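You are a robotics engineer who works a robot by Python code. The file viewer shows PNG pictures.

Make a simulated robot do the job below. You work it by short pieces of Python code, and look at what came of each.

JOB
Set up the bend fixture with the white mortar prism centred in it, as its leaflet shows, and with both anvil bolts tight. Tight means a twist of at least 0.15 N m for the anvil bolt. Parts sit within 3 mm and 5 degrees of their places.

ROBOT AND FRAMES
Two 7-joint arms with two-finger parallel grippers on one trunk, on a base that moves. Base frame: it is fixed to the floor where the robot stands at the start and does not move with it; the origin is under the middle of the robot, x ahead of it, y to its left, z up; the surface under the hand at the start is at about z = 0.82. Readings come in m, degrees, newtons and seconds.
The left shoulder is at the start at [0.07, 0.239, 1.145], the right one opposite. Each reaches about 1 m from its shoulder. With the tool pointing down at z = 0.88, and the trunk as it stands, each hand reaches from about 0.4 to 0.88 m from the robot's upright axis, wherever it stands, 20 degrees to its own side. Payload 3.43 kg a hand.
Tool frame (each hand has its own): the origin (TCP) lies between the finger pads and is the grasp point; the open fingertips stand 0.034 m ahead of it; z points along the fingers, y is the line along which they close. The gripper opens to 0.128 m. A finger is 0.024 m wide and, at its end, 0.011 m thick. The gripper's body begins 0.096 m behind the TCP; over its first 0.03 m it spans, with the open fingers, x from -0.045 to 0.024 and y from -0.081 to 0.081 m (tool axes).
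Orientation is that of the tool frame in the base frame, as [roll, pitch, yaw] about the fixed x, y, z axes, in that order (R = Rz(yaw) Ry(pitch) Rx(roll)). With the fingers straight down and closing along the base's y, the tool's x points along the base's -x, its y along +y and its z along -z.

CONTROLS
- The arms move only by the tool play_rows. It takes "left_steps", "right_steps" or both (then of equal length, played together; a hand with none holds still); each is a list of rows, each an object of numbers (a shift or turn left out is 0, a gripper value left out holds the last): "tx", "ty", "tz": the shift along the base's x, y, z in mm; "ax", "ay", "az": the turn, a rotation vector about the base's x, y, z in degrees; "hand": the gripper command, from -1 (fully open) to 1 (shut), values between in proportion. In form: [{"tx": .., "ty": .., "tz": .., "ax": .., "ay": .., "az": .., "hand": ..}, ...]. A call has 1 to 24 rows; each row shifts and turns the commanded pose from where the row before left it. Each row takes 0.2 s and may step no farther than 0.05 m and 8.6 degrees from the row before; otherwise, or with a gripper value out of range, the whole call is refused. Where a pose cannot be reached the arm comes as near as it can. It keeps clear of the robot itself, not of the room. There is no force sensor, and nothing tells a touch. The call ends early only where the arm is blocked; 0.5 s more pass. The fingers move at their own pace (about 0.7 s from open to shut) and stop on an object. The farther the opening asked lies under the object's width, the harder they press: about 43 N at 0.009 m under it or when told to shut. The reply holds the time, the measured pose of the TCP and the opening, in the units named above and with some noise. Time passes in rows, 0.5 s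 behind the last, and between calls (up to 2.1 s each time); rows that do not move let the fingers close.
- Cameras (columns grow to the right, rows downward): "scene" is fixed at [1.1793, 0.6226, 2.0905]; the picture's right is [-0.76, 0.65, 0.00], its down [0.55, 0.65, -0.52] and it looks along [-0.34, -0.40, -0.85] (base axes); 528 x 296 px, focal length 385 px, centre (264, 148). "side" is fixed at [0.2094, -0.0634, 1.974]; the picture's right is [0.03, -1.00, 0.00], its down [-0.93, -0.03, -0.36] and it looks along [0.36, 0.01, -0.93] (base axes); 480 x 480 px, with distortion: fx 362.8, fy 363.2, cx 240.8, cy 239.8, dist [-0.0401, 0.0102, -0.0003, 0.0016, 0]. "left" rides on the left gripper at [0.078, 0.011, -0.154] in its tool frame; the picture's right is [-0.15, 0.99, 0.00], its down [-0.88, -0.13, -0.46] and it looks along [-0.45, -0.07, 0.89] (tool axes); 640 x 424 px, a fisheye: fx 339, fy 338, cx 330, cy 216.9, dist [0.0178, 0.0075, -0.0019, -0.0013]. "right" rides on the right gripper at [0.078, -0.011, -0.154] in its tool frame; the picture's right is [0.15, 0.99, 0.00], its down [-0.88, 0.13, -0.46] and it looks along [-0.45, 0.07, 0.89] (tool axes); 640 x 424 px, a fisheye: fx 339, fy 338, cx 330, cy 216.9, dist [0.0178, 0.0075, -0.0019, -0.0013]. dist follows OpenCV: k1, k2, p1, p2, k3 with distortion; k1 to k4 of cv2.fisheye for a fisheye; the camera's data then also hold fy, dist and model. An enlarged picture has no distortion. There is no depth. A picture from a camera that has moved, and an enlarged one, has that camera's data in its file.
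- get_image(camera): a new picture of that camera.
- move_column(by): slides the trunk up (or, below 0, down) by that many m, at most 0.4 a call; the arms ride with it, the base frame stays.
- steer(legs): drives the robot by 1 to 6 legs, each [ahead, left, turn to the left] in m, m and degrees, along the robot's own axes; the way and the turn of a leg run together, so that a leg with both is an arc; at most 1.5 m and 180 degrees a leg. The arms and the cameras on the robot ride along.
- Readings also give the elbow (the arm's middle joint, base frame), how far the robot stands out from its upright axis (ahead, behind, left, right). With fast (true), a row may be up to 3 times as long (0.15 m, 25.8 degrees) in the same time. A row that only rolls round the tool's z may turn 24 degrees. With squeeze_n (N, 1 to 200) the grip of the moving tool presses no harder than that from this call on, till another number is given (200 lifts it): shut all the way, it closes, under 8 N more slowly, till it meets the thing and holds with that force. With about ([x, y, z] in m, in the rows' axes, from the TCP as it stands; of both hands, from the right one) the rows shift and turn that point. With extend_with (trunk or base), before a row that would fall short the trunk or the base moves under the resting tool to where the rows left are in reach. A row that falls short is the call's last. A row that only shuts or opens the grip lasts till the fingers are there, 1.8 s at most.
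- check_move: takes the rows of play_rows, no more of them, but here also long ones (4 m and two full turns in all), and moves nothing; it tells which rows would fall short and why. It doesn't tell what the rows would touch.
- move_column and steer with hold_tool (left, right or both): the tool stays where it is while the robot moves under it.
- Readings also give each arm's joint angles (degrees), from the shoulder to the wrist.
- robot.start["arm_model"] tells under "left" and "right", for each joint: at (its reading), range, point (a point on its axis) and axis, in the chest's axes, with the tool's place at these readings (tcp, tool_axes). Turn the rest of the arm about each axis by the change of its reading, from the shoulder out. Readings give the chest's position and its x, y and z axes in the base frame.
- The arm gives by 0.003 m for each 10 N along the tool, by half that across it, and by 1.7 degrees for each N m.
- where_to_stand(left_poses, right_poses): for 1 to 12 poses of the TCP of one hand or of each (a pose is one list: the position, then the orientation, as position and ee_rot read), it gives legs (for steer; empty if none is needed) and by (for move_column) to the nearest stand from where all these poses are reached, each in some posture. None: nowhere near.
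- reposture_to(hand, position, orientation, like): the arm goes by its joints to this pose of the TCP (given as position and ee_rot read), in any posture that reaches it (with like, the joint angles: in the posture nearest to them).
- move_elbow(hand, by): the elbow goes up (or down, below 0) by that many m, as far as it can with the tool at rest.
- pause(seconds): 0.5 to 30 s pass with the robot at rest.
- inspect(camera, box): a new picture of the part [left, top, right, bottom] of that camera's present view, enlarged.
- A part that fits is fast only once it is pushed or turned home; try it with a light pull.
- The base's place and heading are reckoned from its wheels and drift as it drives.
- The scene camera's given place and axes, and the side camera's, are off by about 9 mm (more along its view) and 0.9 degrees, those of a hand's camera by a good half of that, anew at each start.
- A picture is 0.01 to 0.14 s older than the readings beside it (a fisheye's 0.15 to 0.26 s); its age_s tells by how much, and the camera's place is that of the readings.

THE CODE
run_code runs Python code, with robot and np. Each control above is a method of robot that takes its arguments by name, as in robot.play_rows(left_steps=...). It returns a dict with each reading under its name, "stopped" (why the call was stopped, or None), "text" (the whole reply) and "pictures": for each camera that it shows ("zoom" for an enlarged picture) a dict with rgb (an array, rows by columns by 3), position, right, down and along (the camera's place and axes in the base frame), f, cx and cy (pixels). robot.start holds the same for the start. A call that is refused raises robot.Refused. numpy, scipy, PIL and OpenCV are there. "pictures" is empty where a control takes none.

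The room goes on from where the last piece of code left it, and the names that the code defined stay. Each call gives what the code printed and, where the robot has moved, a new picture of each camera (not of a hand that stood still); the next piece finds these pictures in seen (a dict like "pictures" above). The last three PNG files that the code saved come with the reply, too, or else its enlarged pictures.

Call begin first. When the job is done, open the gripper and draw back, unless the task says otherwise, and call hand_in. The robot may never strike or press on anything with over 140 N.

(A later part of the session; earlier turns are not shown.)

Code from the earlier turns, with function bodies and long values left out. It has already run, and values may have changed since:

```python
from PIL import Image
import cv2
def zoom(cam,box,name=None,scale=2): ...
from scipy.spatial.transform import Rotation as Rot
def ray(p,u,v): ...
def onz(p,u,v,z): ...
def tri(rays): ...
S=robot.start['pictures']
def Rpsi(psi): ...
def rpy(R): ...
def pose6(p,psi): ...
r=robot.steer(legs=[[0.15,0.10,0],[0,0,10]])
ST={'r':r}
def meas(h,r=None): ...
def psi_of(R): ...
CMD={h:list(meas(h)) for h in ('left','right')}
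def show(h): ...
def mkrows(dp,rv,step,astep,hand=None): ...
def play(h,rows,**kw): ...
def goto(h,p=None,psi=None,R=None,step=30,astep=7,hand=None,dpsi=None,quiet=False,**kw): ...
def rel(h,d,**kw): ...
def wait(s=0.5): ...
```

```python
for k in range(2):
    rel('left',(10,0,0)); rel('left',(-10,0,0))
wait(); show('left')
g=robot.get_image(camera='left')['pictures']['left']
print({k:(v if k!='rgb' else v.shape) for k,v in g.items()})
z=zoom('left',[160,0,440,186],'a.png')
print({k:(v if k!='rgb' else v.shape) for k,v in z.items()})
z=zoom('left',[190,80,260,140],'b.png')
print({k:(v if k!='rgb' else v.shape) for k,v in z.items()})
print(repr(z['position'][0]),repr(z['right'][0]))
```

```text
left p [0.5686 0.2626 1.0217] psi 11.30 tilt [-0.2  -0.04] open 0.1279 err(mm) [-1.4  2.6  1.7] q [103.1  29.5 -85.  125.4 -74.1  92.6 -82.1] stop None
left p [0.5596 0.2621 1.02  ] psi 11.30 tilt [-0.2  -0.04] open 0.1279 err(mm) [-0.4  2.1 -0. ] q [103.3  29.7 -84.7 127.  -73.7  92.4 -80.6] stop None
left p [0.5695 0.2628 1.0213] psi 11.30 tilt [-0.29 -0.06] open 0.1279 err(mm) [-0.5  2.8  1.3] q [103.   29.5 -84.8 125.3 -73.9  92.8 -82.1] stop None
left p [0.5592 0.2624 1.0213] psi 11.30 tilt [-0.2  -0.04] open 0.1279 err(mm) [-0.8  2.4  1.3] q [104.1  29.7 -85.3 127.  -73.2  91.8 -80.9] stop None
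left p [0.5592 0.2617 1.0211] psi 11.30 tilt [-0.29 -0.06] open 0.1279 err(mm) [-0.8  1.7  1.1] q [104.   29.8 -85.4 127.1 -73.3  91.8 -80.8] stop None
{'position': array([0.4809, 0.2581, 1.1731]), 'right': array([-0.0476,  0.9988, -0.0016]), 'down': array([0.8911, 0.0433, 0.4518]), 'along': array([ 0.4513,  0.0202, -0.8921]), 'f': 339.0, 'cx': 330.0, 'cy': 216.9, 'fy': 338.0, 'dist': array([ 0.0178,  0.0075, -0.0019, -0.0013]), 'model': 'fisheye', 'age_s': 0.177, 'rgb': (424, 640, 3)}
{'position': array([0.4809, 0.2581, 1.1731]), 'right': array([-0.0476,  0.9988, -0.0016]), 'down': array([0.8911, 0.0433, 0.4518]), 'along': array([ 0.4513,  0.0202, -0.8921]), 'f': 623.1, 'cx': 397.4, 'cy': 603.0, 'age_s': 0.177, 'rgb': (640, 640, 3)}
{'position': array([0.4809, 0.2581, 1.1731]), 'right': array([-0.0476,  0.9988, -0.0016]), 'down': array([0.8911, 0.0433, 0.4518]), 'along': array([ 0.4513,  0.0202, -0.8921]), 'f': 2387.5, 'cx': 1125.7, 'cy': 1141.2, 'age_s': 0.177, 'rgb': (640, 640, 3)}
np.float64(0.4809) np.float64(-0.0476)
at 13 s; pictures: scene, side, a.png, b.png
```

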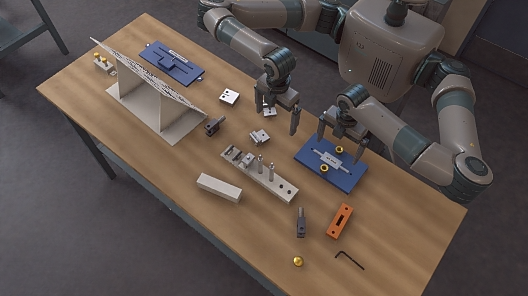

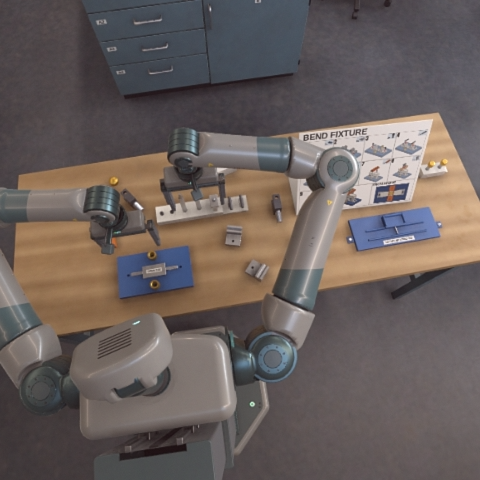

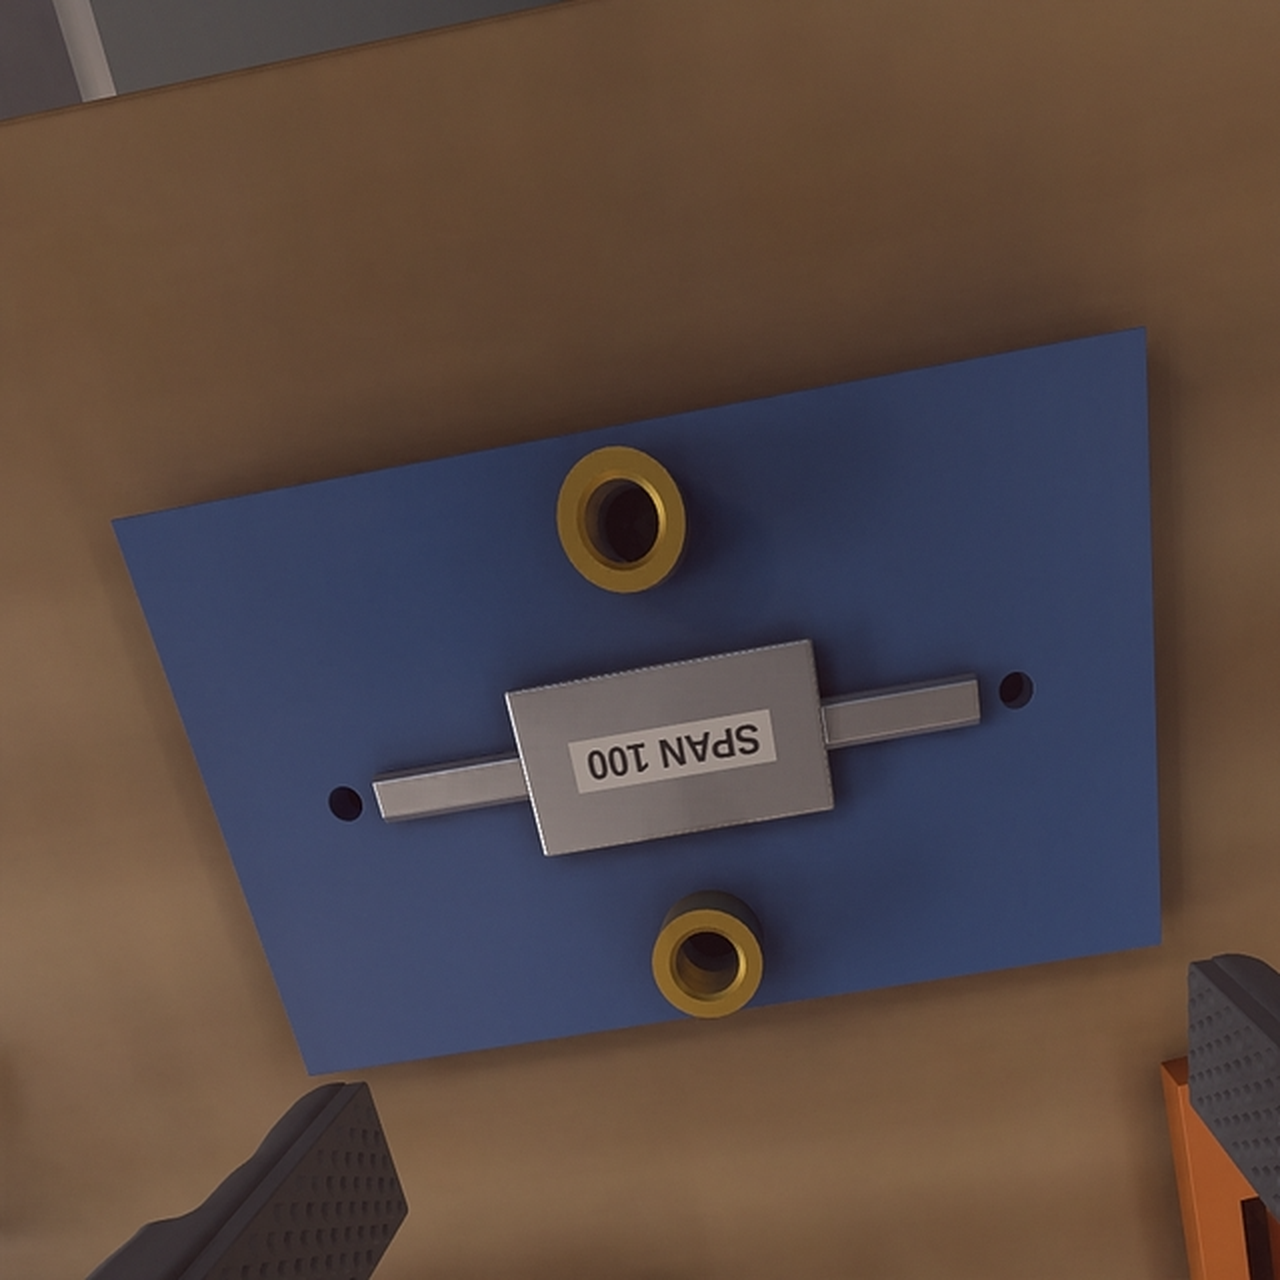

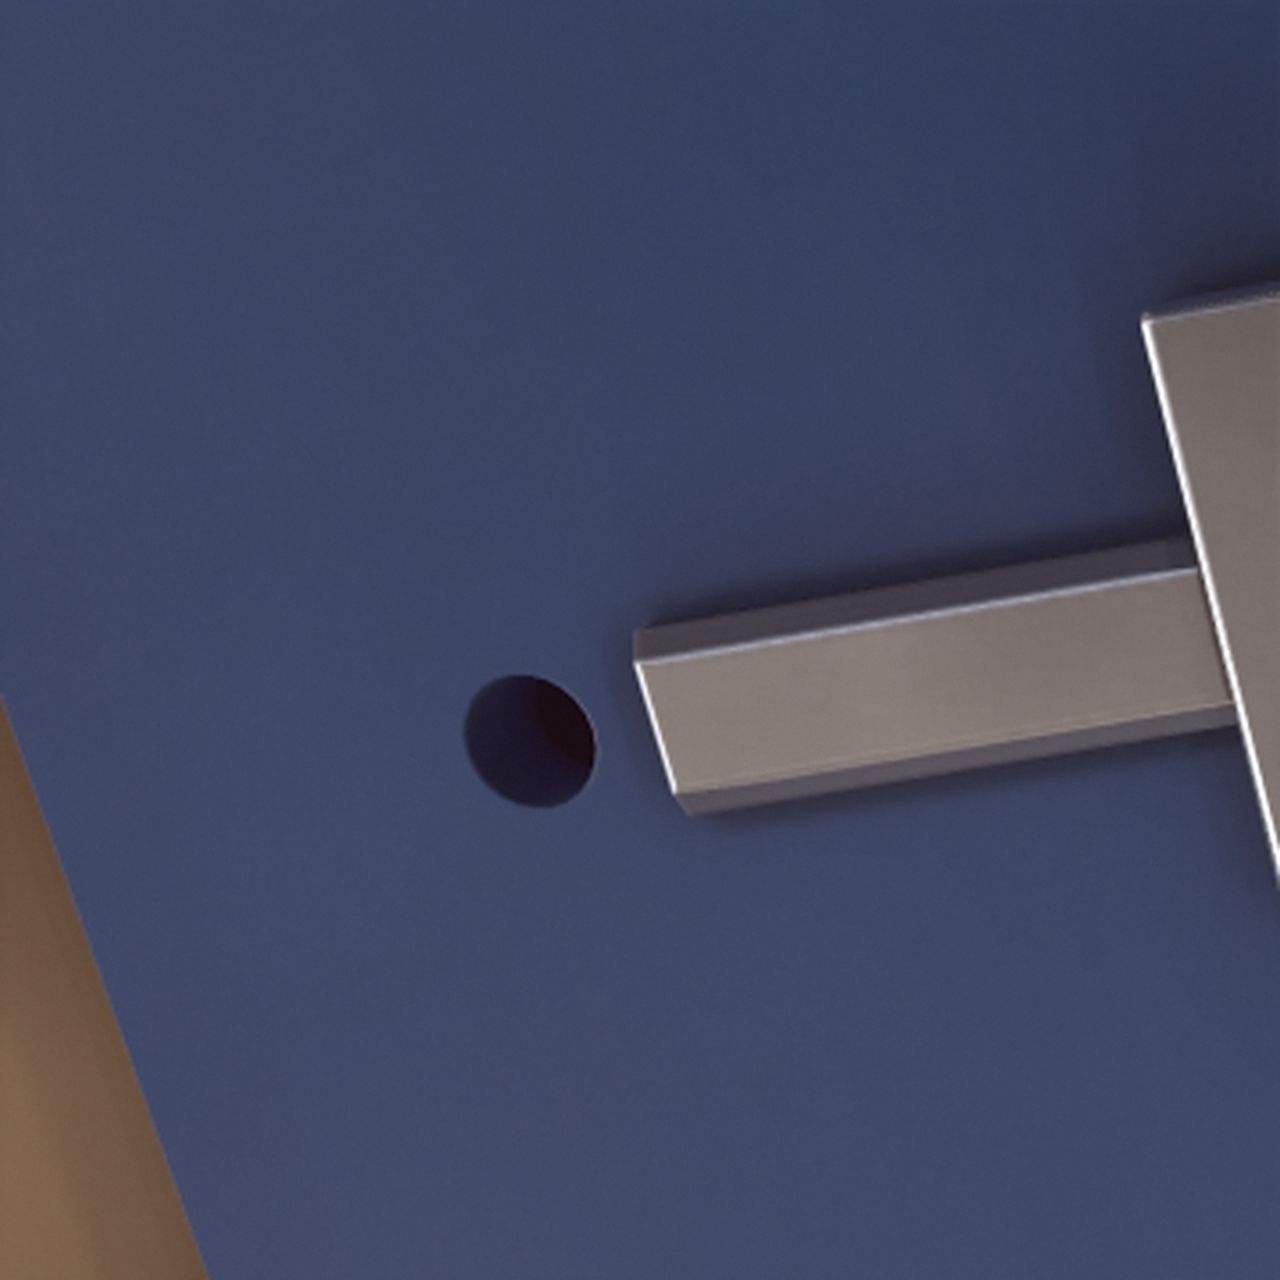

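```python
CAL={c:np.zeros(6) for c in ('left','right','side','scene')}
def camRT(p,cal=None):
    R=np.stack([p['right'],p['down'],p['along']],1).astype(float)
    U,_,Vt=np.linalg.svd(R); R=U@Vt
    c=CAL[p['cam']] if cal is None else cal
    return R@Rot.from_rotvec(c[:3]).as_matrix(), np.array(p['position'])+R@c[3:]
def proj(p,X,cal=None):
    R,t=camRT(p,cal); Y=(np.atleast_2d(X)-t)@R
    f=p['f']; fy=p.get('fy',f)
    if p.get('model')=='fisheye':
        rr=np.hypot(Y[:,0],Y[:,1])+1e-12; th=np.arctan2(rr,Y[:,2]); k=p['dist']
        td=th*(1+k[0]*th**2+k[1]*th**4+k[2]*th**6+k[3]*th**8)
        x=Y[:,0]/rr*td; y=Y[:,1]/rr*td
    else:
        x=Y[:,0]/Y[:,2]; y=Y[:,1]/Y[:,2]
        if p.get('model')=='radial':
            k=p['dist']; r2=x*x+y*y; s=1+k[0]*r2+k[1]*r2*r2
            x,y=x*s+2*k[2]*x*y+k[3]*(r2+2*x*x), y*s+k[2]*(r2+2*y*y)+2*k[3]*x*y
    return np.stack([f*x+p['cx'],fy*y+p['cy']],1)
_ray0=ray
def cray(p,u,v):
    R,t=camRT(p); q=dict(p); q['position']=t; q['right'],q['down'],q['along']=R.T
    return _ray0(q,u,v)
def conz(p,u,v,z):
    o,d=cray(p,u,v); return o+d*(z-o[2])/d[2]
def full(cam):
    p=dict(robot.get_image(camera=cam)['pictures'][cam]); p['cam']=cam; return p
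def look(cam,X,half,name=None,scale=1.5,g=None):
    g=g or full(cam)
    X=np.array(X,float); R,t=camRT(g)
    uv=proj(g,X)[0]; hp=g['f']*half/np.linalg.norm(X-t)
    H,W=g['rgb'].shape[:2]
    box=[max(0,uv[0]-hp),max(0,uv[1]-hp),min(W,uv[0]+hp),min(H,uv[1]+hp)]
    p=dict(robot.inspect(camera=cam,box=[int(round(b)) for b in box])['pictures']['zoom']); p['cam']=cam
    if cam in('left','right'): p['tool']=meas(cam)
    p['scale']=scale
    if name: save(p,name,scale)
    return p
def save(p,name,scale=1.5):
    im=Image.fromarray(p['rgb']); im.resize((int(im.width*scale),int(im.height*scale)),Image.LANCZOS).save(name)
goto('right',(0.64,-0.10,1.12),psi=10)
C0=np.array([0.540,0.229,0.835])
def Rtilt(psi,tx=0,ty=0):
    return Rpsi(psi)@Rot.from_rotvec([tx,ty,0],degrees=True).as_matrix()
VL=[]
def view_pose(C,R,dist,offx=0.03,offy=0):
    # put C at tool coords (offx,offy,dist)
    return C-R@np.array([offx,offy,dist])
for psi,tx,ty,d,ox,oy in [(11,0,0,.18,.0,0),(11,0,0,.12,-.01,0.0),(-20,0,0,.17,-.01,.02),(11,0,18,.17,-.02,0),(11,15,0,.17,-.01,0),(11,-15,-10,.17,-.01,0),(55,0,0,.17,-.01,0),(100,0,0,.19,0.0,0),(100,0,15,.16,-0.01,0),(145,0,0,.18,-.01,0),(190,0,0,.17,-.01,0)]:
    R=Rtilt(psi,tx,ty); goto('left',view_pose(C0,R,d,ox,oy),R=R); wait(1.0)
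    VL.append(look('left',C0,0.14))
def montage(ps,name,cols=4,size=400):
    rows=(len(ps)+cols-1)//cols; M=Image.new('RGB',(cols*size,rows*size))
    for i,p in enumerate(ps):
        im=p if isinstance(p,Image.Image) else Image.fromarray(p['rgb'])
        M.paste(im.resize((size,int(size*im.height/im.width)),Image.LANCZOS),((i%cols)*size,(i//cols)*size))
    M.save(name)
montage(VL,'a.png')
```

```text
right p [ 0.6382 -0.0994  1.1231] psi 10.00 tilt [-0.1  -0.02] open 0.1279 err(mm) [-1.8  0.6  3.1] q [ 112.1   55.7  -79.7  122.2  -63.5  106.6 -108.4] stop None
left p [0.5395 0.231  1.0156] psi 11.30 tilt [-0.22  0.06] open 0.1279 err(mm) [-0.5  2.   0.6] q [103.9  25.2 -85.3 129.1 -73.6  90.2 -74.4] stop None
left p [0.5286 0.2284 0.9548] psi 11.30 tilt [-0.29 -0.06] open 0.1279 err(mm) [-1.58  1.31 -0.2 ] q [ 99.1  24.9 -89.8 132.8 -81.2  87.3 -71. ] stop None
left p [0.5208 0.2156 1.0048] psi -20.20 tilt [-0.26 -0.12] open 0.1279 err(mm) [-2.96  1.97 -0.2 ] q [ 102.    22.9  -83.3  131.4  -74.2   91.  -100.9] stop None
left p [0.5706 0.2379 1.0036] psi 10.96 tilt [-17.63  -3.6 ] open 0.1279 err(mm) [-2.3   2.51  0.74] q [ 99.   25.9 -87.1 112.9 -61.8  93.2 -90.5] stop None
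left p [0.5204 0.272  1.0011] psi 10.90 tilt [  2.84 -14.75] open 0.1279 err(mm) [-1.39  1.72  1.89] q [ 98.1  42.  -81.6 138.7 -78.   79.4 -81.3] stop None
left p [0.5059 0.1811 0.9958] psi 12.22 tilt [ 6.97 16.5 ] open 0.1279 err(mm) [-4.09  2.3   0.86] q [110.6   6.  -92.6 130.4 -74.8  94.8 -57. ] stop None
left p [0.5331 0.2237 1.0041] psi 54.80 tilt [ 0.05 -0.28] open 0.1279 err(mm) [-1.16  2.89 -0.9 ] q [108.2  24.4 -91.  130.4 -73.4  84.1 -30.1] stop None
left p [0.5399 0.2314 1.0264] psi 100.00 tilt [-0.1  -0.02] open 0.1279 err(mm) [-0.1  2.4  1.4] q [114.8  25.5 -95.2 128.7 -69.   80.7  10.3] stop None
left p [0.5328 0.2628 0.9921] psi 100.03 tilt [  2.69 -14.68] open 0.1279 err(mm) [-1.69  2.53 -0.04] q [107.   40.2 -93.9 136.7 -77.8  70.5   5.9] stop None
left p [0.5465 0.2265 1.0149] psi 145.00 tilt [ 0.08 -0.06] open 0.1279 err(mm) [-1.69  3.24 -0.1 ] q [117.1  24.  -99.7 127.6 -69.3  76.9  54.1] stop None
left p [0.5482 0.2343 1.0048] psi -170.20 tilt [-0.15  0.28] open 0.1279 err(mm) [-1.65  3.56 -0.2 ] q [ 120.9   23.7 -106.3  128.1  -68.7   71.4   96.5] stop None
at 44 s; pictures: scene, right, left, side, a.png
```

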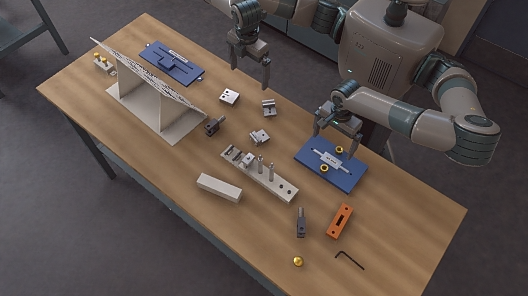

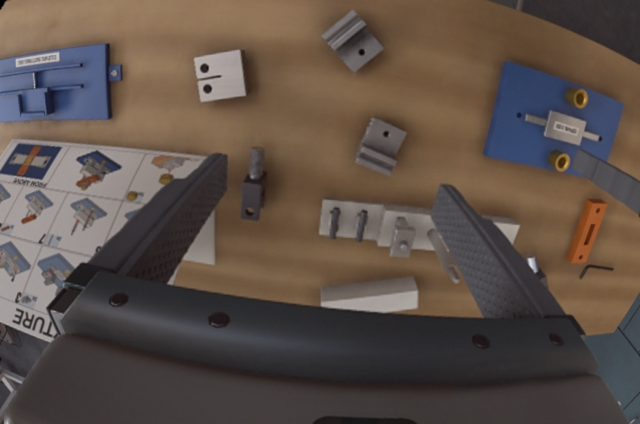

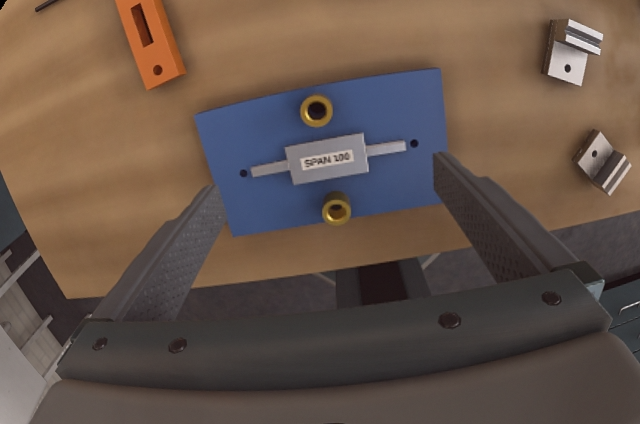

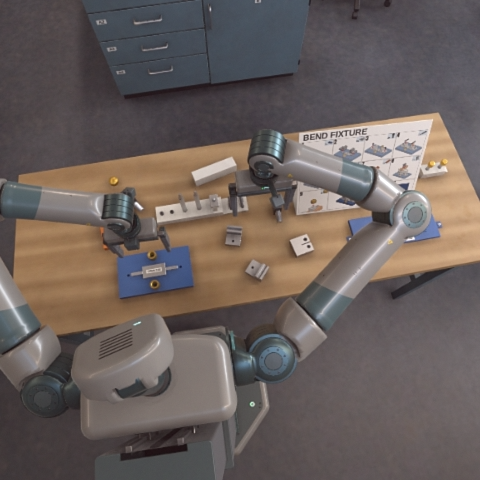

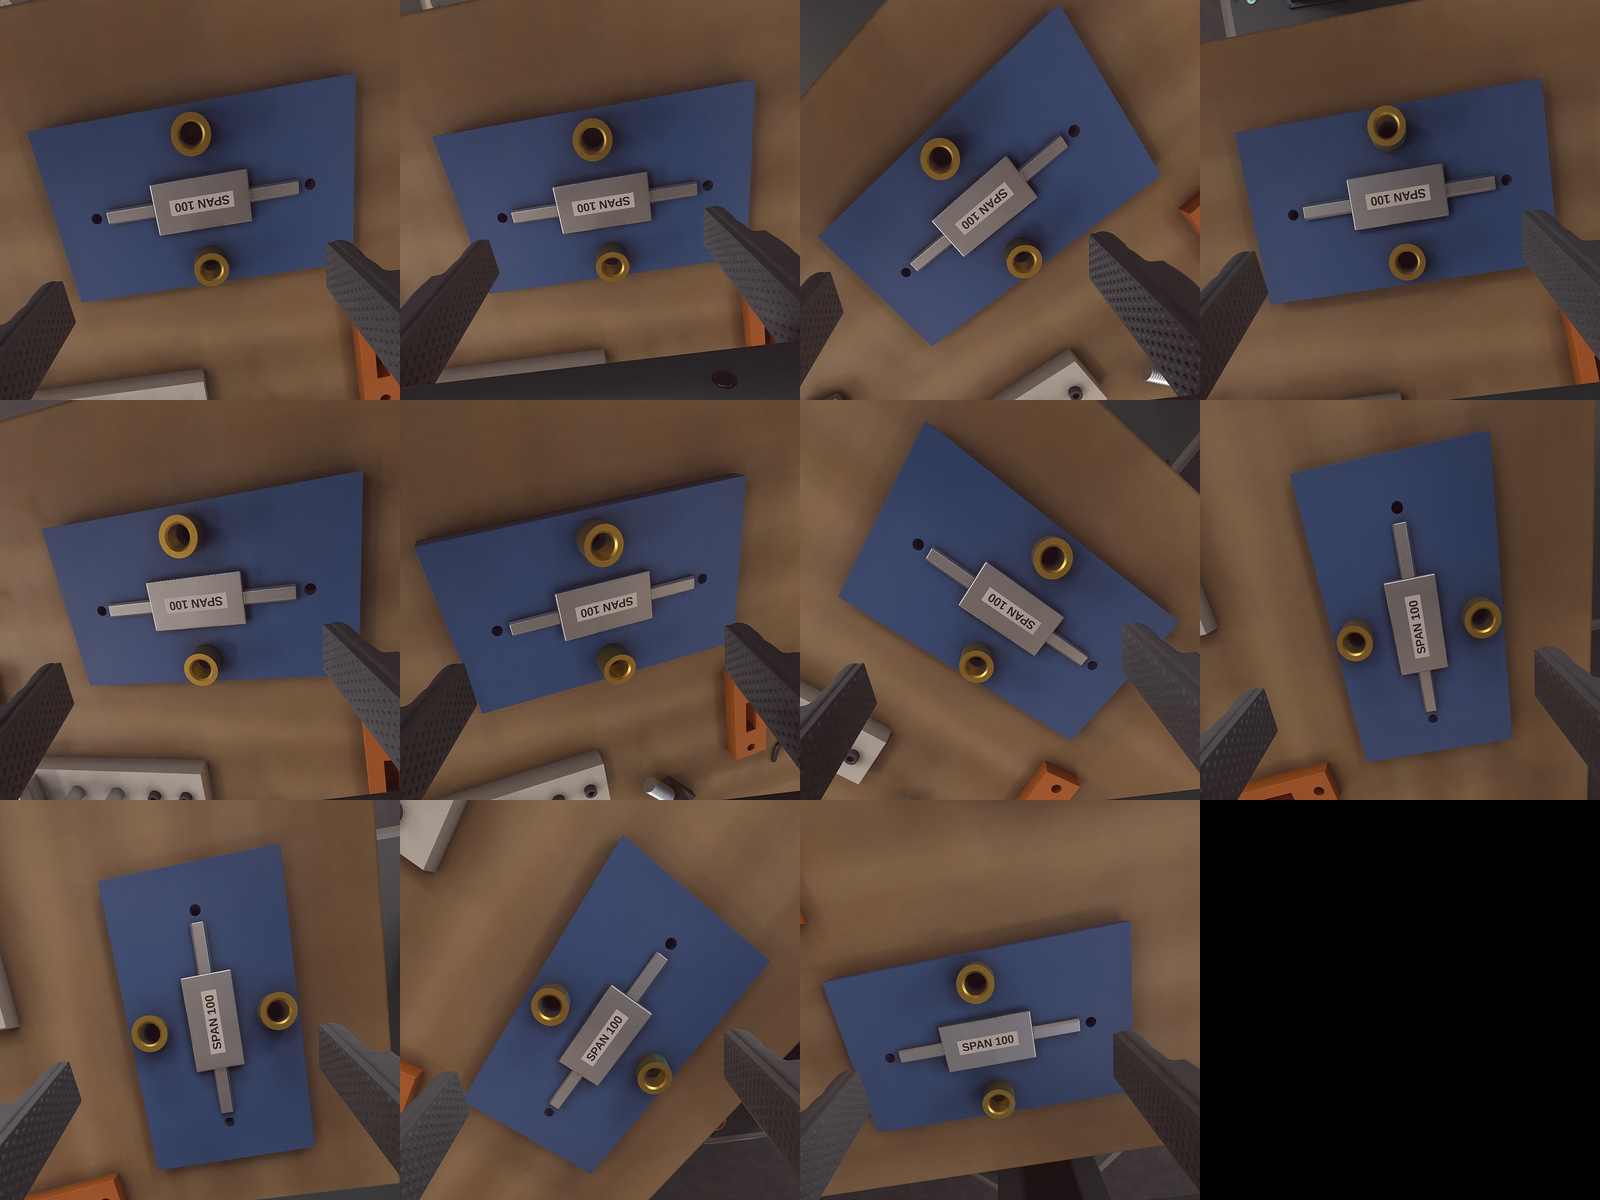

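```python
from scipy.optimize import least_squares
from scipy.ndimage import map_coordinates, gaussian_filter
pk=np.array([[(97,218),(310,184),(191,133),(211,270)],[(502,218),(708,185),(592,139),(613,267)],[(906,272),(1074,131),(940,158),(1024,262)],[(1293,215),(1506,180),(1386,126),(1407,261)],[(102,611),(310,589),(178,536),(201,670)],[(497,631),(702,579),(604,544),(620,670)],[(918,544),(1092,665),(1053,558),(976,666)],[(1397,507),(1433,718),(1483,619),(1354,643)],[(195,910),(229,1122),(279,1011),(149,1033)],[(671,944),(549,1112),(654,1078),(550,1006)],[(1091,1022),(890,1058),(999,1104),(975,983)]],float)
pk=(pk%400)*1.6
def f(x):
    return np.concatenate([(proj(p,x[6:].reshape(4,3),x[:6])-k).ravel() for p,k in zip(VL,pk)])
x0=np.r_[np.zeros(6),0.557,0.147,.835,.524,.312,.835,.49,.218,.855,.588,.239,.855]
s=least_squares(f,x0); print(np.degrees(s.x[:3]),s.x[3:6]*1000); Pp=s.x[6:].reshape(4,3); print(Pp)
print(np.round(s.fun.reshape(11,8),1))
print(np.linalg.norm(Pp[0]-Pp[1]),np.linalg.norm(Pp[2]-Pp[3]))
CAL['left']=s.x[:6].copy()
for uv in [(28,131),(355,73),(82,301)]: print(conz(VL[0],uv[0]*1.6,uv[1]*1.6,Pp[:2,2].mean()))
```

```text
[ 0.0008  2.865  -4.1628] [-7.1917  1.7494 13.2817]
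[[0.5492 0.1518 0.8421]
 [0.5018 0.3108 0.842 ]
 [0.4788 0.2173 0.8616]
 [0.572  0.245  0.863 ]]
[[-0.8  1.2 -0.7 -0.  -0.3  0.7  0.4 -0.1]
 [-1.9 -1.1 -1.5  0.  -0.8 -0.8 -2.6  0.3]
 [ 0.8 -0.4 -0.1 -0.2  0.9  0.5  0.8 -1.1]
 [-0.4 -2.3 -1.5 -2.4  1.4 -2.6  1.4 -0.7]
 [-0.3  0.7  0.6  0.5  1.9 -0.7 -0.6  0.7]
 [ 0.2 -1.2  0.6 -0.9 -2.   2.3 -2.3 -1.1]
 [ 0.4  1.1  0.4  1.8  1.1  0.9  0.   2.4]
 [-1.2 -0.1 -2.1  0.3 -1.3 -0.2 -1.2 -0.2]
 [ 0.2  1.1  1.4  0.4  1.1  0.1  1.3  1.9]
 [-0.6  1.  -0.8  0.9  1.4  0.4 -0.4  1.7]
 [ 1.6 -1.4  0.5 -1.7  1.3 -1.4  2.8 -0.7]]
0.16594581931919947 0.09727376035799373
[0.4933 0.1024 0.8421]
[0.4276 0.3229 0.8421]
[0.6215 0.1408 0.8421]
at 44 s; pictures: none, as the robot has not moved
```

```python
CAL['left']=np.zeros(6)
for psi,tx,ty,d,ox,oy in [(190,0,0,.17,.08,0.0),(145,0,0,.17,.05,0.07),(100,0,0,.17,.09,0.0),(100,0,0,.19,.02,0.09),(55,0,0,.17,.06,-0.08),(11,0,0,.17,.07,-0.10),(11,0,0,.17,.03,0.09),(11,0,0,.15,.12,0.0)]:
    R=Rtilt(psi,tx,ty); tp=view_pose(C0,R,d,ox,oy); print(tp); goto('left',tp,R=R); wait(1.0)
    VL.append(look('left',C0,0.14))
montage(VL[11:],'a.png')
```

```text
[0.4612 0.2151 1.005 ]
left p [0.46   0.2178 1.0071] psi -170.30 tilt [-0.07  0.39] open 0.1279 err(mm) [-1.22  2.69  2.1 ] q [ 125.2   20.6 -103.   140.9  -67.4   66.2  111.2] stop None
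[0.5392 0.315  1.005 ]
left p [0.5384 0.3195 1.0058] psi 145.20 tilt [-0.16  0.11] open 0.1279 err(mm) [-0.79  4.48  0.8 ] q [ 116.9   38.2 -102.5  132.6  -71.3   79.6   45.5] stop None
[0.5244 0.3176 1.005 ]
left p [0.5238 0.3216 1.005 ] psi 100.00 tilt [ 0.02 -0.1 ] open 0.1279 err(mm) [-0.57  3.97  0.  ] q [113.7  39.7 -97.9 135.4 -72.1  82.4   3.4] stop None
[0.6252 0.2643 1.025 ]
left p [0.6238 0.266  1.0252] psi 100.20 tilt [-0.2  -0.04] open 0.1279 err(mm) [-1.36  1.68  0.2 ] q [112.2  28.  -97.5 115.4 -71.   84.7  -4.6] stop None
[0.5089 0.324  1.005 ]
left p [0.5083 0.3284 1.005 ] psi 55.00 tilt [ 0.11 -0.2 ] open 0.1279 err(mm) [-0.58  4.36  0.  ] q [109.5  41.5 -91.8 137.8 -72.2  86.5 -39.3] stop None
[0.5896 0.3405 1.005 ]
left p [0.5889 0.3448 1.004 ] psi 10.70 tilt [-0.04 -0.31] open 0.1279 err(mm) [-0.73  4.28 -1.  ] q [103.7  40.8 -89.3 124.4 -76.1  91.7 -95.5] stop None
[0.5866 0.1464 1.005 ]
left p [0.5844 0.1493 1.0034] psi 10.70 tilt [ 0.04 -0.2 ] open 0.1279 err(mm) [-2.22  2.92 -1.6 ] q [104.9  13.6 -89.3 116.9 -75.4  87.  -76.3] stop None
[0.6578 0.2519 0.985 ]
left p [0.6567 0.2554 0.9829] psi 10.70 tilt [-0.04 -0.31] open 0.1279 err(mm) [-1.1  3.5 -2.1] q [101.4  26.  -91.9 111.  -79.4  88.9 -94.6] stop None
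at 66 s; pictures: scene, left, side, a.png
```

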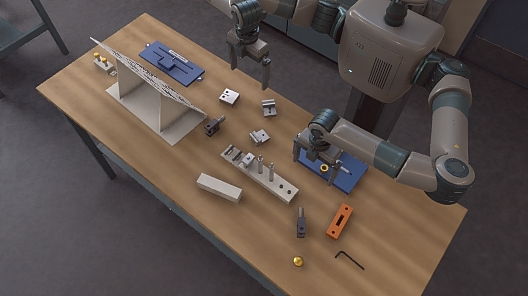

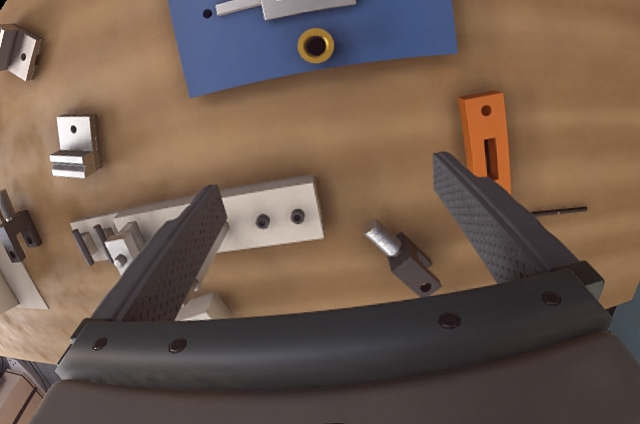

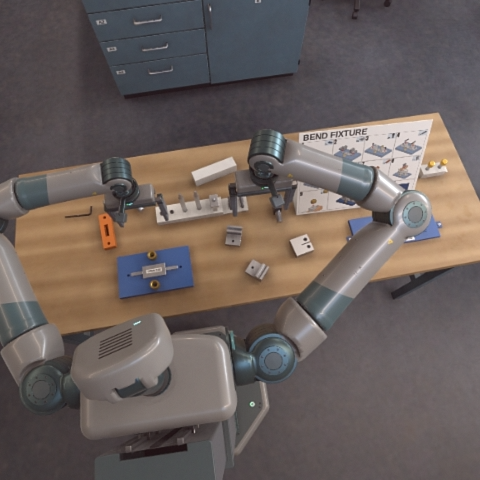

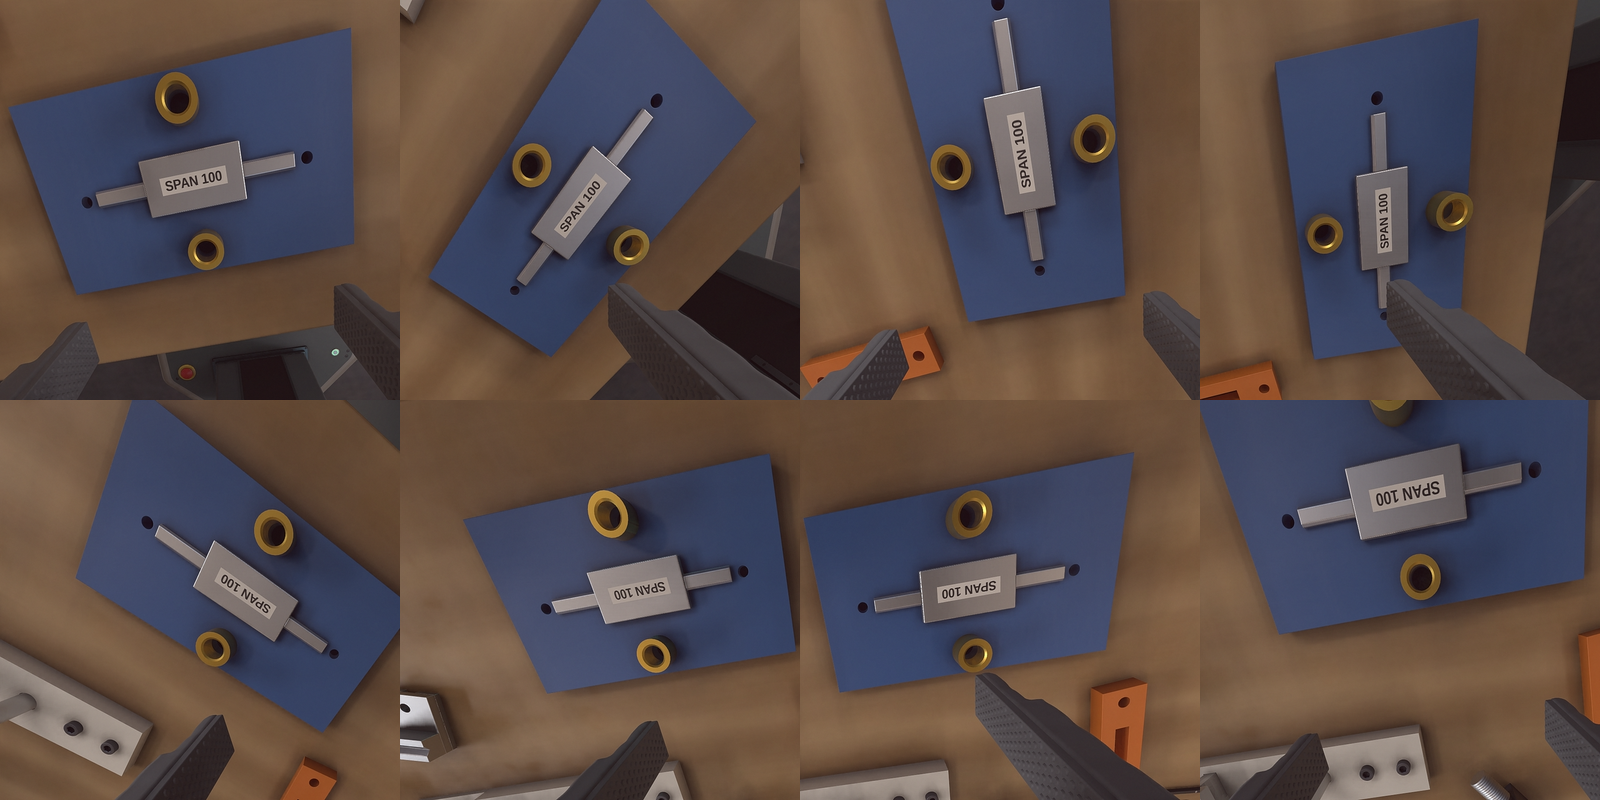

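```python
nan=(np.nan,np.nan)
pk2=np.array([[(307,157),(87,202),(206,251),(177,97)],[(656,101),(514,290),(631,246),(532,164)],[nan,(1039,270),(1094,138),(950,167)],[(1377,98),nan,(1448,212),(1324,234)],[(147,522),(334,653),(273,531),(213,649)],[(546,608),(743,571),(607,513),(653,656)],[(862,607),(1074,570),(972,513),(975,655)],[(1288,521),(1535,470),nan,(1420,577)]],float)
pka=np.concatenate([pk,(pk2%400)*1.6])
def f(x):
    return np.nan_to_num(np.concatenate([(proj(p,x[6:].reshape(4,3),x[:6])-k).ravel() for p,k in zip(VL,pka)]))
s=least_squares(f,x0); print(np.degrees(s.x[:3]),s.x[3:6]*1000); Pp=s.x[6:].reshape(4,3); print(Pp)
print(np.round(s.fun.reshape(-1,8),1))
print(np.linalg.norm(Pp[0]-Pp[1]),np.linalg.norm(Pp[2]-Pp[3]))
CAL['left']=s.x[:6].copy()
for uv in [(28,131),(355,73),(82,301)]: print(conz(VL[0],uv[0]*1.6,uv[1]*1.6,Pp[:2,2].mean()))
```

```text
[0.2659 0.7688 0.1589] [-1.1887  5.518   1.6977]
[[0.543  0.1479 0.8416]
 [0.5077 0.3166 0.8419]
 [0.4761 0.2218 0.8624]
 [0.5746 0.2425 0.8638]]
[[-2.4  2.4 -2.5  1.3 -2.5  2.6 -1.1  1.2]
 [-0.7 -2.4 -2.6 -0.9 -0.8 -1.  -2.4 -1.4]
 [-1.1 -2.9 -1.9 -3.6 -1.1 -2.4 -0.7 -3.9]
 [ 1.8 -3.1  1.1 -2.7  1.9 -2.8  1.5 -1.2]
 [ 0.1  0.7  1.   1.3  1.6  1.4  0.1  1.2]
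 [ 0.2 -1.5 -1.  -1.2 -1.7  0.3 -1.2 -1.3]
 [ 0.5  0.6  0.4  1.5  0.4  0.4  0.1  2.1]
 [-2.9  1.1 -3.4  1.9 -3.2  0.7 -2.8  1.2]
 [ 0.3  1.1  0.8  0.2 -0.1 -0.6  0.4  1. ]
 [-0.2 -0.1 -0.6  0.9  2.  -0.5  0.   1. ]
 [ 1.6 -2.5  0.5 -2.3  1.8 -2.3  3.  -1.8]
 [ 0.6  2.2  1.4  0.9  2.2  1.6  2.2  2.4]
 [ 0.1 -1.6  1.4 -1.2  0.3 -0.6  0.3 -0.4]
 [ 0.   0.  -0.4  1.6 -0.6  2.5  0.1  1.3]
 [-2.6 -0.6  0.   0.   6.2 -2.  -0.7 -0. ]
 [-1.6  0.4 -1.3  2.8  0.7  2.6 -2.7  1.6]
 [-2.  -1.1 -0.6 -1.2  1.7 -0.6 -0.4 -1.6]
 [ 4.2  0.7  1.9  1.   1.9  2.7  2.6  1.7]
 [ 0.1 -0.8 -0.5  0.1  0.   0.   0.6  0.5]]
0.1723368127842647 0.10074441452356088
[0.4802 0.1026 0.8417]
[0.4313 0.3366 0.8417]
[0.6159 0.1313 0.8417]
at 66 s; pictures: none, as the robot has not moved
```

```python
def seg(a,b,n=12,m=0.06):
    a=np.array(a,float);b=np.array(b,float); t=np.linspace(m,1-m,n)[:,None]
    return a+(b-a)*t, np.tile((b-a)/np.linalg.norm(b-a),(n,1))
def circ(c,r,n=24,a0=0,a1=360,ax=((1,0,0),(0,1,0))):
    a=np.radians(np.linspace(a0,a1,n,endpoint=(a1-a0)<360))[:,None]; e1,e2=np.array(ax,float)
    return np.array(c)+r*(np.cos(a)*e1+np.sin(a)*e2), -np.sin(a)*e1+np.cos(a)*e2
def rect(cx,cy,z,hx,hy,n=12):
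    c=[(cx-hx,cy-hy,z),(cx+hx,cy-hy,z),(cx+hx,cy+hy,z),(cx-hx,cy+hy,z)]
    return [seg(c[i],c[(i+1)%4],n) for i in range(4)]
def cat(cs): return np.concatenate([c[0] for c in cs]),np.concatenate([c[1] for c in cs])
def Rz(a): return Rot.from_euler('z',a,degrees=True).as_matrix()
def place(PT,t,R): return PT[0]@R.T+np.array(t), PT[1]@R.T
def prep(p):
    if 'sm' not in p: p['sm']=[gaussian_filter(p['rgb'][...,c].astype(np.float32),0.8) for c in range(3)]
    return p['sm']
def match(p,PT,w=5,thr=3,cal=None,uvf=None):
    uvf=uvf or (lambda X:proj(p,X,cal))
    uv=uvf(PT[0]); t=uvf(PT[0]+1e-4*PT[1])-uv; t/=np.linalg.norm(t,axis=1,keepdims=True)+1e-12
    n=np.stack([-t[:,1],t[:,0]],1); s=np.arange(-w-1,w+1.01,0.25)
    sm=prep(p); G=0
    for ch in sm:
        pr=0
        for o in(-1,0,1):
            Q=uv[:,None]+s[None,:,None]*n[:,None]+o*t[:,None]
            pr=pr+map_coordinates(ch,[Q[...,1],Q[...,0]],order=1,mode='nearest')/3
        G=G+(pr[:,8:]-pr[:,:-8])**2/4
    G=np.sqrt(G); s=s[4:-4]
    Gw=G*(1-0.3*(s/w)**2)
    k=Gw.argmax(1); i=np.arange(len(k)); g=G[i,k]
    kk=np.clip(k,2,len(s)-3); a,b,c=G[i,kk-2],G[i,kk],G[i,kk+2]
    off=s[kk]+np.clip(0.5*(a-c)/(a-2*b+c-1e-9),-1,1)*0.5
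    H,W=sm[0].shape
    ok=(g>thr)&(k>1)&(k<len(s)-2)&(uv[:,0]>w+2)&(uv[:,0]<W-w-3)&(uv[:,1]>w+2)&(uv[:,1]<H-w-3)
    return uv+off[:,None]*n,n,ok
def overlay(p,PT,scale=1.5,cal=None,col=(0,255,0),im=None,r=1):
    a=np.array(im) if im is not None else np.array(Image.fromarray(p['rgb']).resize((int(p['rgb'].shape[1]*scale),int(p['rgb'].shape[0]*scale)),Image.LANCZOS))
    P=PT[0] if isinstance(PT,tuple) else PT
    for u,v in proj(p,P,cal):
        if abs(u)<5000 and abs(v)<5000: cv2.circle(a,(int(((u+.5)*scale-.5)*16),int(((v+.5)*scale-.5)*16)),r*16,col,-1,cv2.LINE_AA,4)
    return Image.fromarray(a)
# plate model: local x = short axis v, y = long axis u, z=0 plate top
def plate(d):
    hx,hy,hh,hr,bx,bz,br,lz,lx,ly=d
    return cat(rect(0,0,0,hx,hy,20)+[circ((0,s*hh,0),hr,16) for s in(-1,1)]+[circ((s*bx,0,bz),br,30) for s in(-1,1)]+rect(0,0,lz,lx,ly,6))
d0=np.array([.07,.12,.086,.004,.05,.021,.0145,.008,.006,.025])
c=Pp[:2].mean(0); yaw=np.degrees(np.arctan2(-(Pp[1]-Pp[0])[0],(Pp[1]-Pp[0])[1])); print(c,yaw)
p=VL[0]
print([conz(p,u*1.6,v*1.6,.850) for u,v in[(169,197),(228,189),(229,207),(172,216)]])
overlay(p,place(plate(d0),c,Rz(yaw)),2).save('a.png')
```

```text
[0.5253 0.2323 0.8417] 11.809517748900848
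[array([0.521 , 0.2076, 0.85  ]), array([0.5128, 0.2528, 0.85  ]), array([0.5263, 0.2547, 0.85  ]), array([0.5354, 0.2102, 0.85  ])]
at 66 s; pictures: a.png
```

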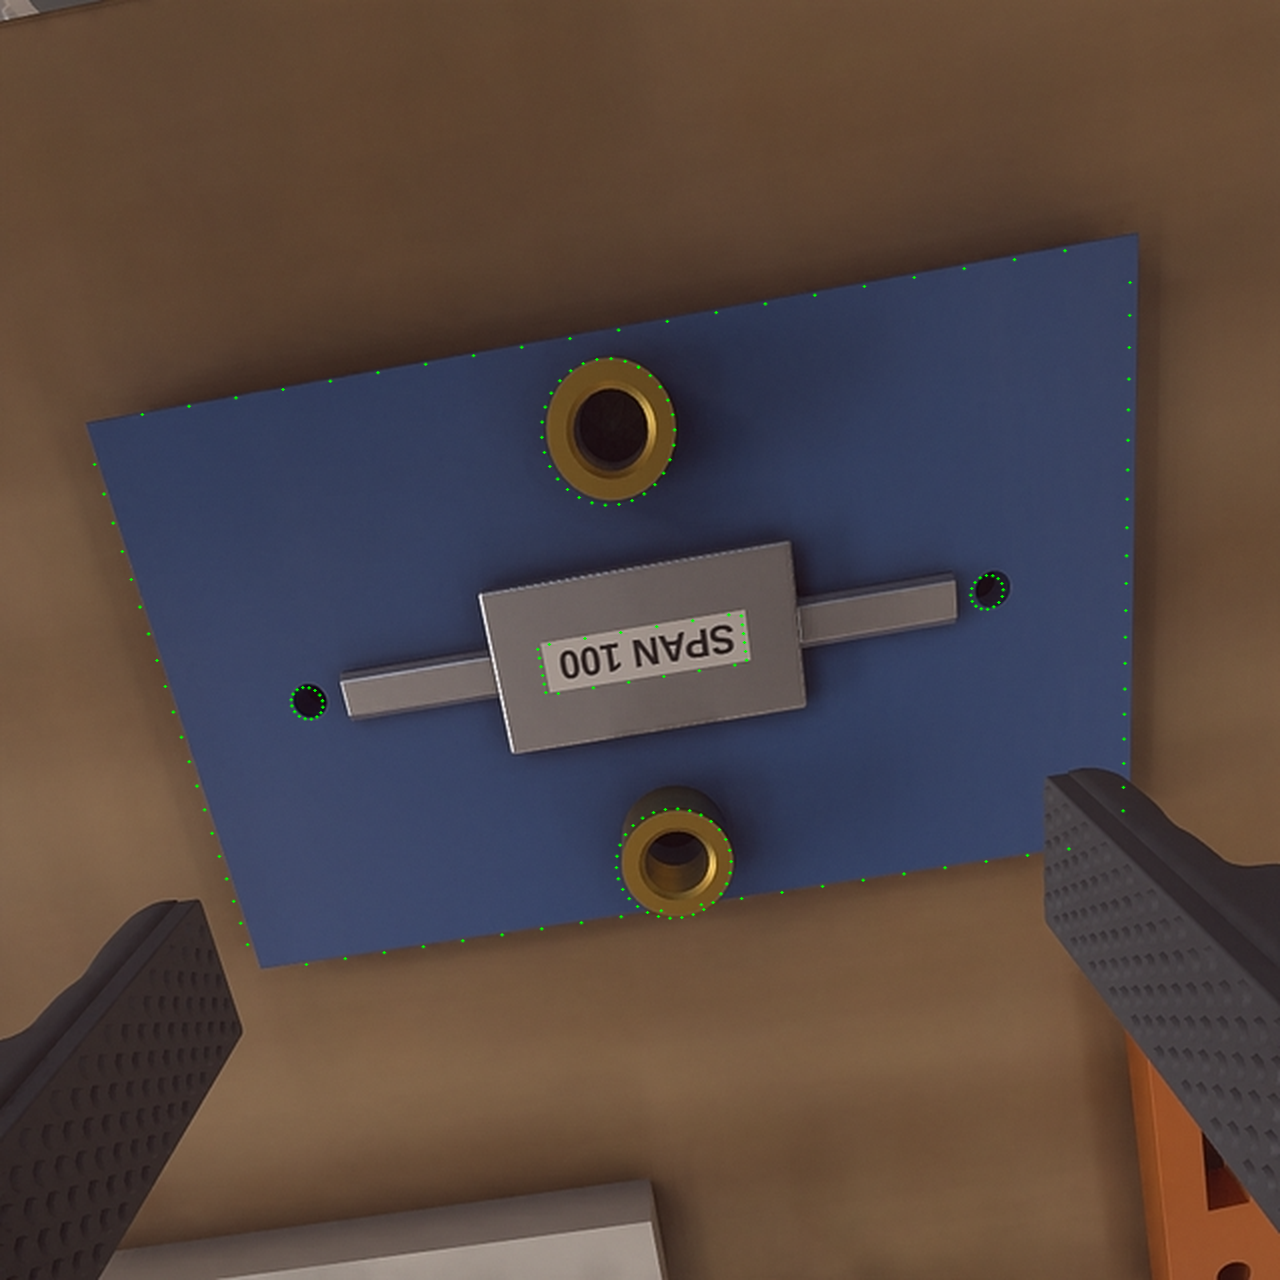

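```python
def fit(views,model,x0,ws=(8,4,2.5),calf=None,thr=3,prior=None,verbose=True,sc=None):
    # model(x,i)->(P,T) world;  calf(x,i)->cal or None
    x=np.array(x0,float); calf=calf or (lambda x,i:None)
    for w in ws:
        M=[match(p,model(x,i),w,thr,calf(x,i)) for i,p in enumerate(views)]
        def f(x):
            out=[]
            for i,(p,(q,n,ok)) in enumerate(zip(views,M)):
                out.append((((proj(p,model(x,i)[0],calf(x,i))-q)*n).sum(1))[ok])
            if prior: out.append(np.array(prior(x)))
            return np.concatenate(out)
        s=least_squares(f,x,loss='cauchy',f_scale=max(0.3,w/8),x_scale='jac',max_nfev=30); x=s.x
    if verbose: print('n',len(s.fun),'med|r| %.2f px'%np.median(abs(s.fun)),'inl %.2f'%np.mean(abs(s.fun)<1))
    return x
d=d0.copy(); d[3]=.0043; d[6]=.014
cals=[CAL['left'].copy() for p in VL]
for it in range(3):
    PT=place(plate(d),c,Rz(yaw))
    for i,p in enumerate(VL):
        cals[i]=fit([p],lambda x,j:PT,cals[i],ws=(8,4,2.5) if it==0 else (2.5,),calf=lambda x,j:x,verbose=(it==2))
    def md(x,i):
        dd=x.copy(); dd[1]=.12; return place(plate(dd),c,Rz(yaw))
    d=fit(VL,md,d,ws=(4,2.5),calf=lambda x,i:cals[i],prior=lambda x:[(x[1]-.12)*1e3]); print(d*1000)
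ca=np.array(cals); print(np.c_[np.degrees(ca[:,:3]),ca[:,3:]*1000].round(2))
```

```text
n 3571 med|r| 0.09 px inl 0.99
[ 69.9354 120.      86.0695   4.2013  50.0853  21.5767  14.0114   7.0768   6.0227  25.0583]
n 3573 med|r| 0.07 px inl 0.99
[ 69.9358 120.      86.0659   4.1989  50.0815  21.7275  14.0053   7.1322   6.0249  25.0517]
n 192 med|r| 0.06 px inl 0.99
n 187 med|r| 0.07 px inl 0.99
n 195 med|r| 0.05 px inl 0.99
n 194 med|r| 0.06 px inl 0.98
n 193 med|r| 0.06 px inl 0.99
n 192 med|r| 0.09 px inl 0.98
n 190 med|r| 0.05 px inl 1.00
n 194 med|r| 0.06 px inl 1.00
n 196 med|r| 0.07 px inl 0.99
n 195 med|r| 0.07 px inl 0.99
n 184 med|r| 0.09 px inl 0.98
n 196 med|r| 0.05 px inl 0.98
n 191 med|r| 0.08 px inl 0.99
n 164 med|r| 0.05 px inl 1.00
n 183 med|r| 0.10 px inl 0.97
n 189 med|r| 0.04 px inl 1.00
n 195 med|r| 0.07 px inl 0.99
n 196 med|r| 0.08 px inl 0.99
n 146 med|r| 0.07 px inl 1.00
n 3573 med|r| 0.06 px inl 0.99
[ 69.9375 120.      86.068    4.1987  50.0711  21.8203  14.0022   7.2069   6.0243  25.0468]
[[-0.16  0.29  0.05  0.73  3.46  1.99]
 [-0.09  0.37  0.15  0.07  2.6   2.52]
 [-0.07  0.35  0.04  0.84  1.56  2.74]
 [ 0.13  0.41  0.12  1.57  3.    3.26]
 [-0.14  0.29  0.11  2.03  3.58  2.05]
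 [-0.24  0.43  0.03  0.56  2.02  2.2 ]
 [-0.15  0.43  0.16  0.86  3.41  1.36]
 [-0.12  0.38  0.14 -0.34  3.39  1.51]
 [-0.16  0.38  0.11  1.21  3.19  2.08]
 [-0.26  0.47  0.15  0.89  2.35  1.94]
 [-0.14  0.32  0.13  2.49  2.17  0.58]
 [-0.12  0.32  0.14  2.06  3.41  2.17]
 [-0.14  0.51  0.13  0.83  1.99  1.84]
 [-0.06  0.45  0.2  -0.08  3.61  2.35]
 [-0.1   0.48  0.29 -0.4   1.6   2.65]
 [-0.02  0.25  0.11  1.06  4.65  1.11]
 [-0.02  0.21  0.05  1.41  2.81  2.22]
 [-0.17  0.56  0.24  1.55  2.84  2.01]
 [ 0.12  0.45  0.19  0.17  4.28  2.09]]
at 66 s; pictures: none, as the robot has not moved
```

```python
def T4(R,t):
    T=np.eye(4);T[:3,:3]=R;T[:3,3]=t;return T
def calT(c): return T4(Rot.from_rotvec(c[:3]).as_matrix(),c[3:])
def camT(p,cal=None): return T4(*camRT(p,cal))
def toolT(p): return T4(p['tool'][1],p['tool'][0])
inv=np.linalg.inv
PD=np.array([.07,.12,.086,.0042,.05,.022,.014,.0072,.006,.025])
PLM=plate(PD)
Tp0=T4(Rz(yaw),c)
cals=[fit([p],lambda x,j:place(PLM,c,Rz(yaw)),k,ws=(2.5,2.5),calf=lambda x,j:x,verbose=False) for p,k in zip(VL,cals)]
TpcL=[inv(Tp0)@camT(p,k) for p,k in zip(VL,cals)]   # camera in plate frame
# nominal camera-in-tool
def meanT(Ts): return T4(Rot.from_matrix([T[:3,:3] for T in Ts]).mean().as_matrix(),np.mean([T[:3,3] for T in Ts],0))
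NOM={'left':meanT([inv(toolT(p))@camT(p,np.zeros(6)) for p in VL])}
print(NOM['left'])
def handeye(V,Tpc,N,c0,yaw0):
    def res(x):
        Tp=T4(Rz(x[9])@Rot.from_rotvec([x[10],x[11],0]).as_matrix(),x[6:9]); out=[]
        for p,T in zip(V,Tpc):
            A=camT(p,np.zeros(6))@inv(N); B=Tp@T@inv(calT(x[:6]))@inv(N)
            out.append(np.r_[(B[:3,3]-A[:3,3])*1000,Rot.from_matrix(B[:3,:3]@A[:3,:3].T).as_rotvec(degrees=True)*6])
        return np.concatenate(out)
    s=least_squares(res,np.r_[np.zeros(6),c0,yaw0,0,0],x_scale='jac')
    cov=inv(s.jac.T@s.jac)*np.mean(s.fun**2); sd=np.sqrt(np.diag(cov))
    print('cal deg',np.degrees(s.x[:3]),'mm',s.x[3:6]*1000,'plate',s.x[6:10],np.degrees(s.x[10:]))
    print('sd',np.degrees(sd[:3]),sd[3:9]*1000,sd[9])
    rr=s.fun.reshape(-1,6).copy(); rr[:,3:]/=6; print(rr.round(2)); return s.x
xe=handeye(VL,TpcL,NOM['left'],c,yaw)
```

```text
[[-0.1463 -0.8806 -0.4506  0.0782]
 [ 0.9892 -0.1301 -0.0669  0.0113]
 [ 0.0003 -0.4555  0.8902 -0.1536]
 [ 0.      0.      0.      1.    ]]
cal deg [-0.0879  0.4561 -0.0439] mm [0.9493 3.3791 1.3503] plate [ 0.5252  0.2324  0.8424 11.9978] [-0.0081 -0.0401]
sd [0.0236 0.0465 0.085 ] [0.1767 0.4391 0.8501 0.1575 0.1575 0.9435] 0.0924470592387414
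[[ 0.52 -0.51  0.3  -0.11 -0.07  0.03]
 [-0.13 -1.   -0.66  0.    0.03 -0.02]
 [-1.14  0.15 -1.35 -0.02  0.05  0.07]
 [-0.97  0.57 -1.33 -0.02  0.18  0.01]
 [ 0.48  0.37  0.27 -0.01 -0.07 -0.  ]
 [-0.22  0.1  -0.43 -0.03 -0.12  0.05]
 [ 0.12  0.31  0.86  0.04  0.01 -0.01]
 [ 1.15  0.53  0.68 -0.02 -0.05 -0.01]
 [-0.38  0.3   0.01  0.07 -0.08  0.03]
 [-0.25  0.2   0.05  0.    0.1   0.03]
 [ 0.88 -0.92  0.97  0.02 -0.04 -0.02]
 [-0.85 -0.84 -0.08  0.03 -0.08 -0.04]
 [-0.07 -0.58 -0.23 -0.04  0.03  0.07]
 [ 0.48  0.61 -0.11  0.    0.06 -0.03]
 [ 0.71 -0.35 -1.13 -0.04  0.09 -0.08]
 [ 0.54  0.22  1.52 -0.09 -0.03 -0.04]
 [-0.83 -0.23 -0.16 -0.11  0.04 -0.01]
 [ 0.11  1.39  0.13  0.17 -0.09 -0.01]
 [-0.15 -0.31  0.67  0.13 -0.01 -0.01]]
at 66 s; pictures: none, as the robot has not moved
```

```python
CAL['left']=xe[:6].copy()
PLATE=T4(Rz(xe[9]),xe[6:9])
def hv(w): return 1-w/0.064
def grip(h,w,n=4,**kw):
    r=play(h,[{'hand':float(np.clip(hv(w),-1,1))}]+[{} if False else {'tx':0.0} for _ in range(n-1)],**kw); return r
def toolW(p):  # tool pose consistent with the picture's camera data
    return camT(p,np.zeros(6))@inv(NOM[p['cam']])
def tlook(h,Xt,half,name=None,scale=1.5):
    g=full(h); T=toolW(g); return look(h,T[:3,:3]@np.array(Xt)+T[:3,3],half,name,scale,g)
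def TP(T,PT): return place(PT,T[:3,3],T[:3,:3])
goto('left',(0.60,0.25,1.0),psi=12)
FV=[]
for w in (0.06,0.015):
    grip('left',w); wait(0.5); show('left'); p=tlook('left',(0,0,0.02),0.05 if w>.03 else 0.03); p['w']=ST['r']['left_opening']; FV.append(p)
    hw=p['w']/2
    M=cat([seg((s*.012,t*hw,-.01),(s*.012,t*hw,.034),12,0) for s in(-1,1) for t in(-1,1)]+[seg((-.012,t*hw,.034),(.012,t*hw,.034),7,0) for t in(-1,1)])
    overlay(p,TP(toolW(p),M),1.6).save('f%d.png'%len(FV))
```

```text
left p [0.5991 0.2532 0.9978] psi 11.90 tilt [ 0.16 -0.27] open 0.1279 err(mm) [-0.9  3.2 -2.2] q [103.3  27.9 -89.9 121.  -76.9  89.1 -85.1] stop None
left p [0.599  0.2547 0.9992] psi 12.00 tilt [-0.15 -0.24] open 0.0596 err(mm) [-1.   4.7 -0.8] q [103.3  27.8 -89.9 120.8 -76.7  89.2 -85.2] stop None
left p [0.5982 0.2525 0.9976] psi 12.00 tilt [-0.27 -0.16] open 0.0153 err(mm) [-1.8  2.5 -2.4] q [103.3  27.7 -89.9 120.8 -76.6  89.2 -85.2] stop None
at 71 s; pictures: scene, left, side, f1.png, f2.png
```

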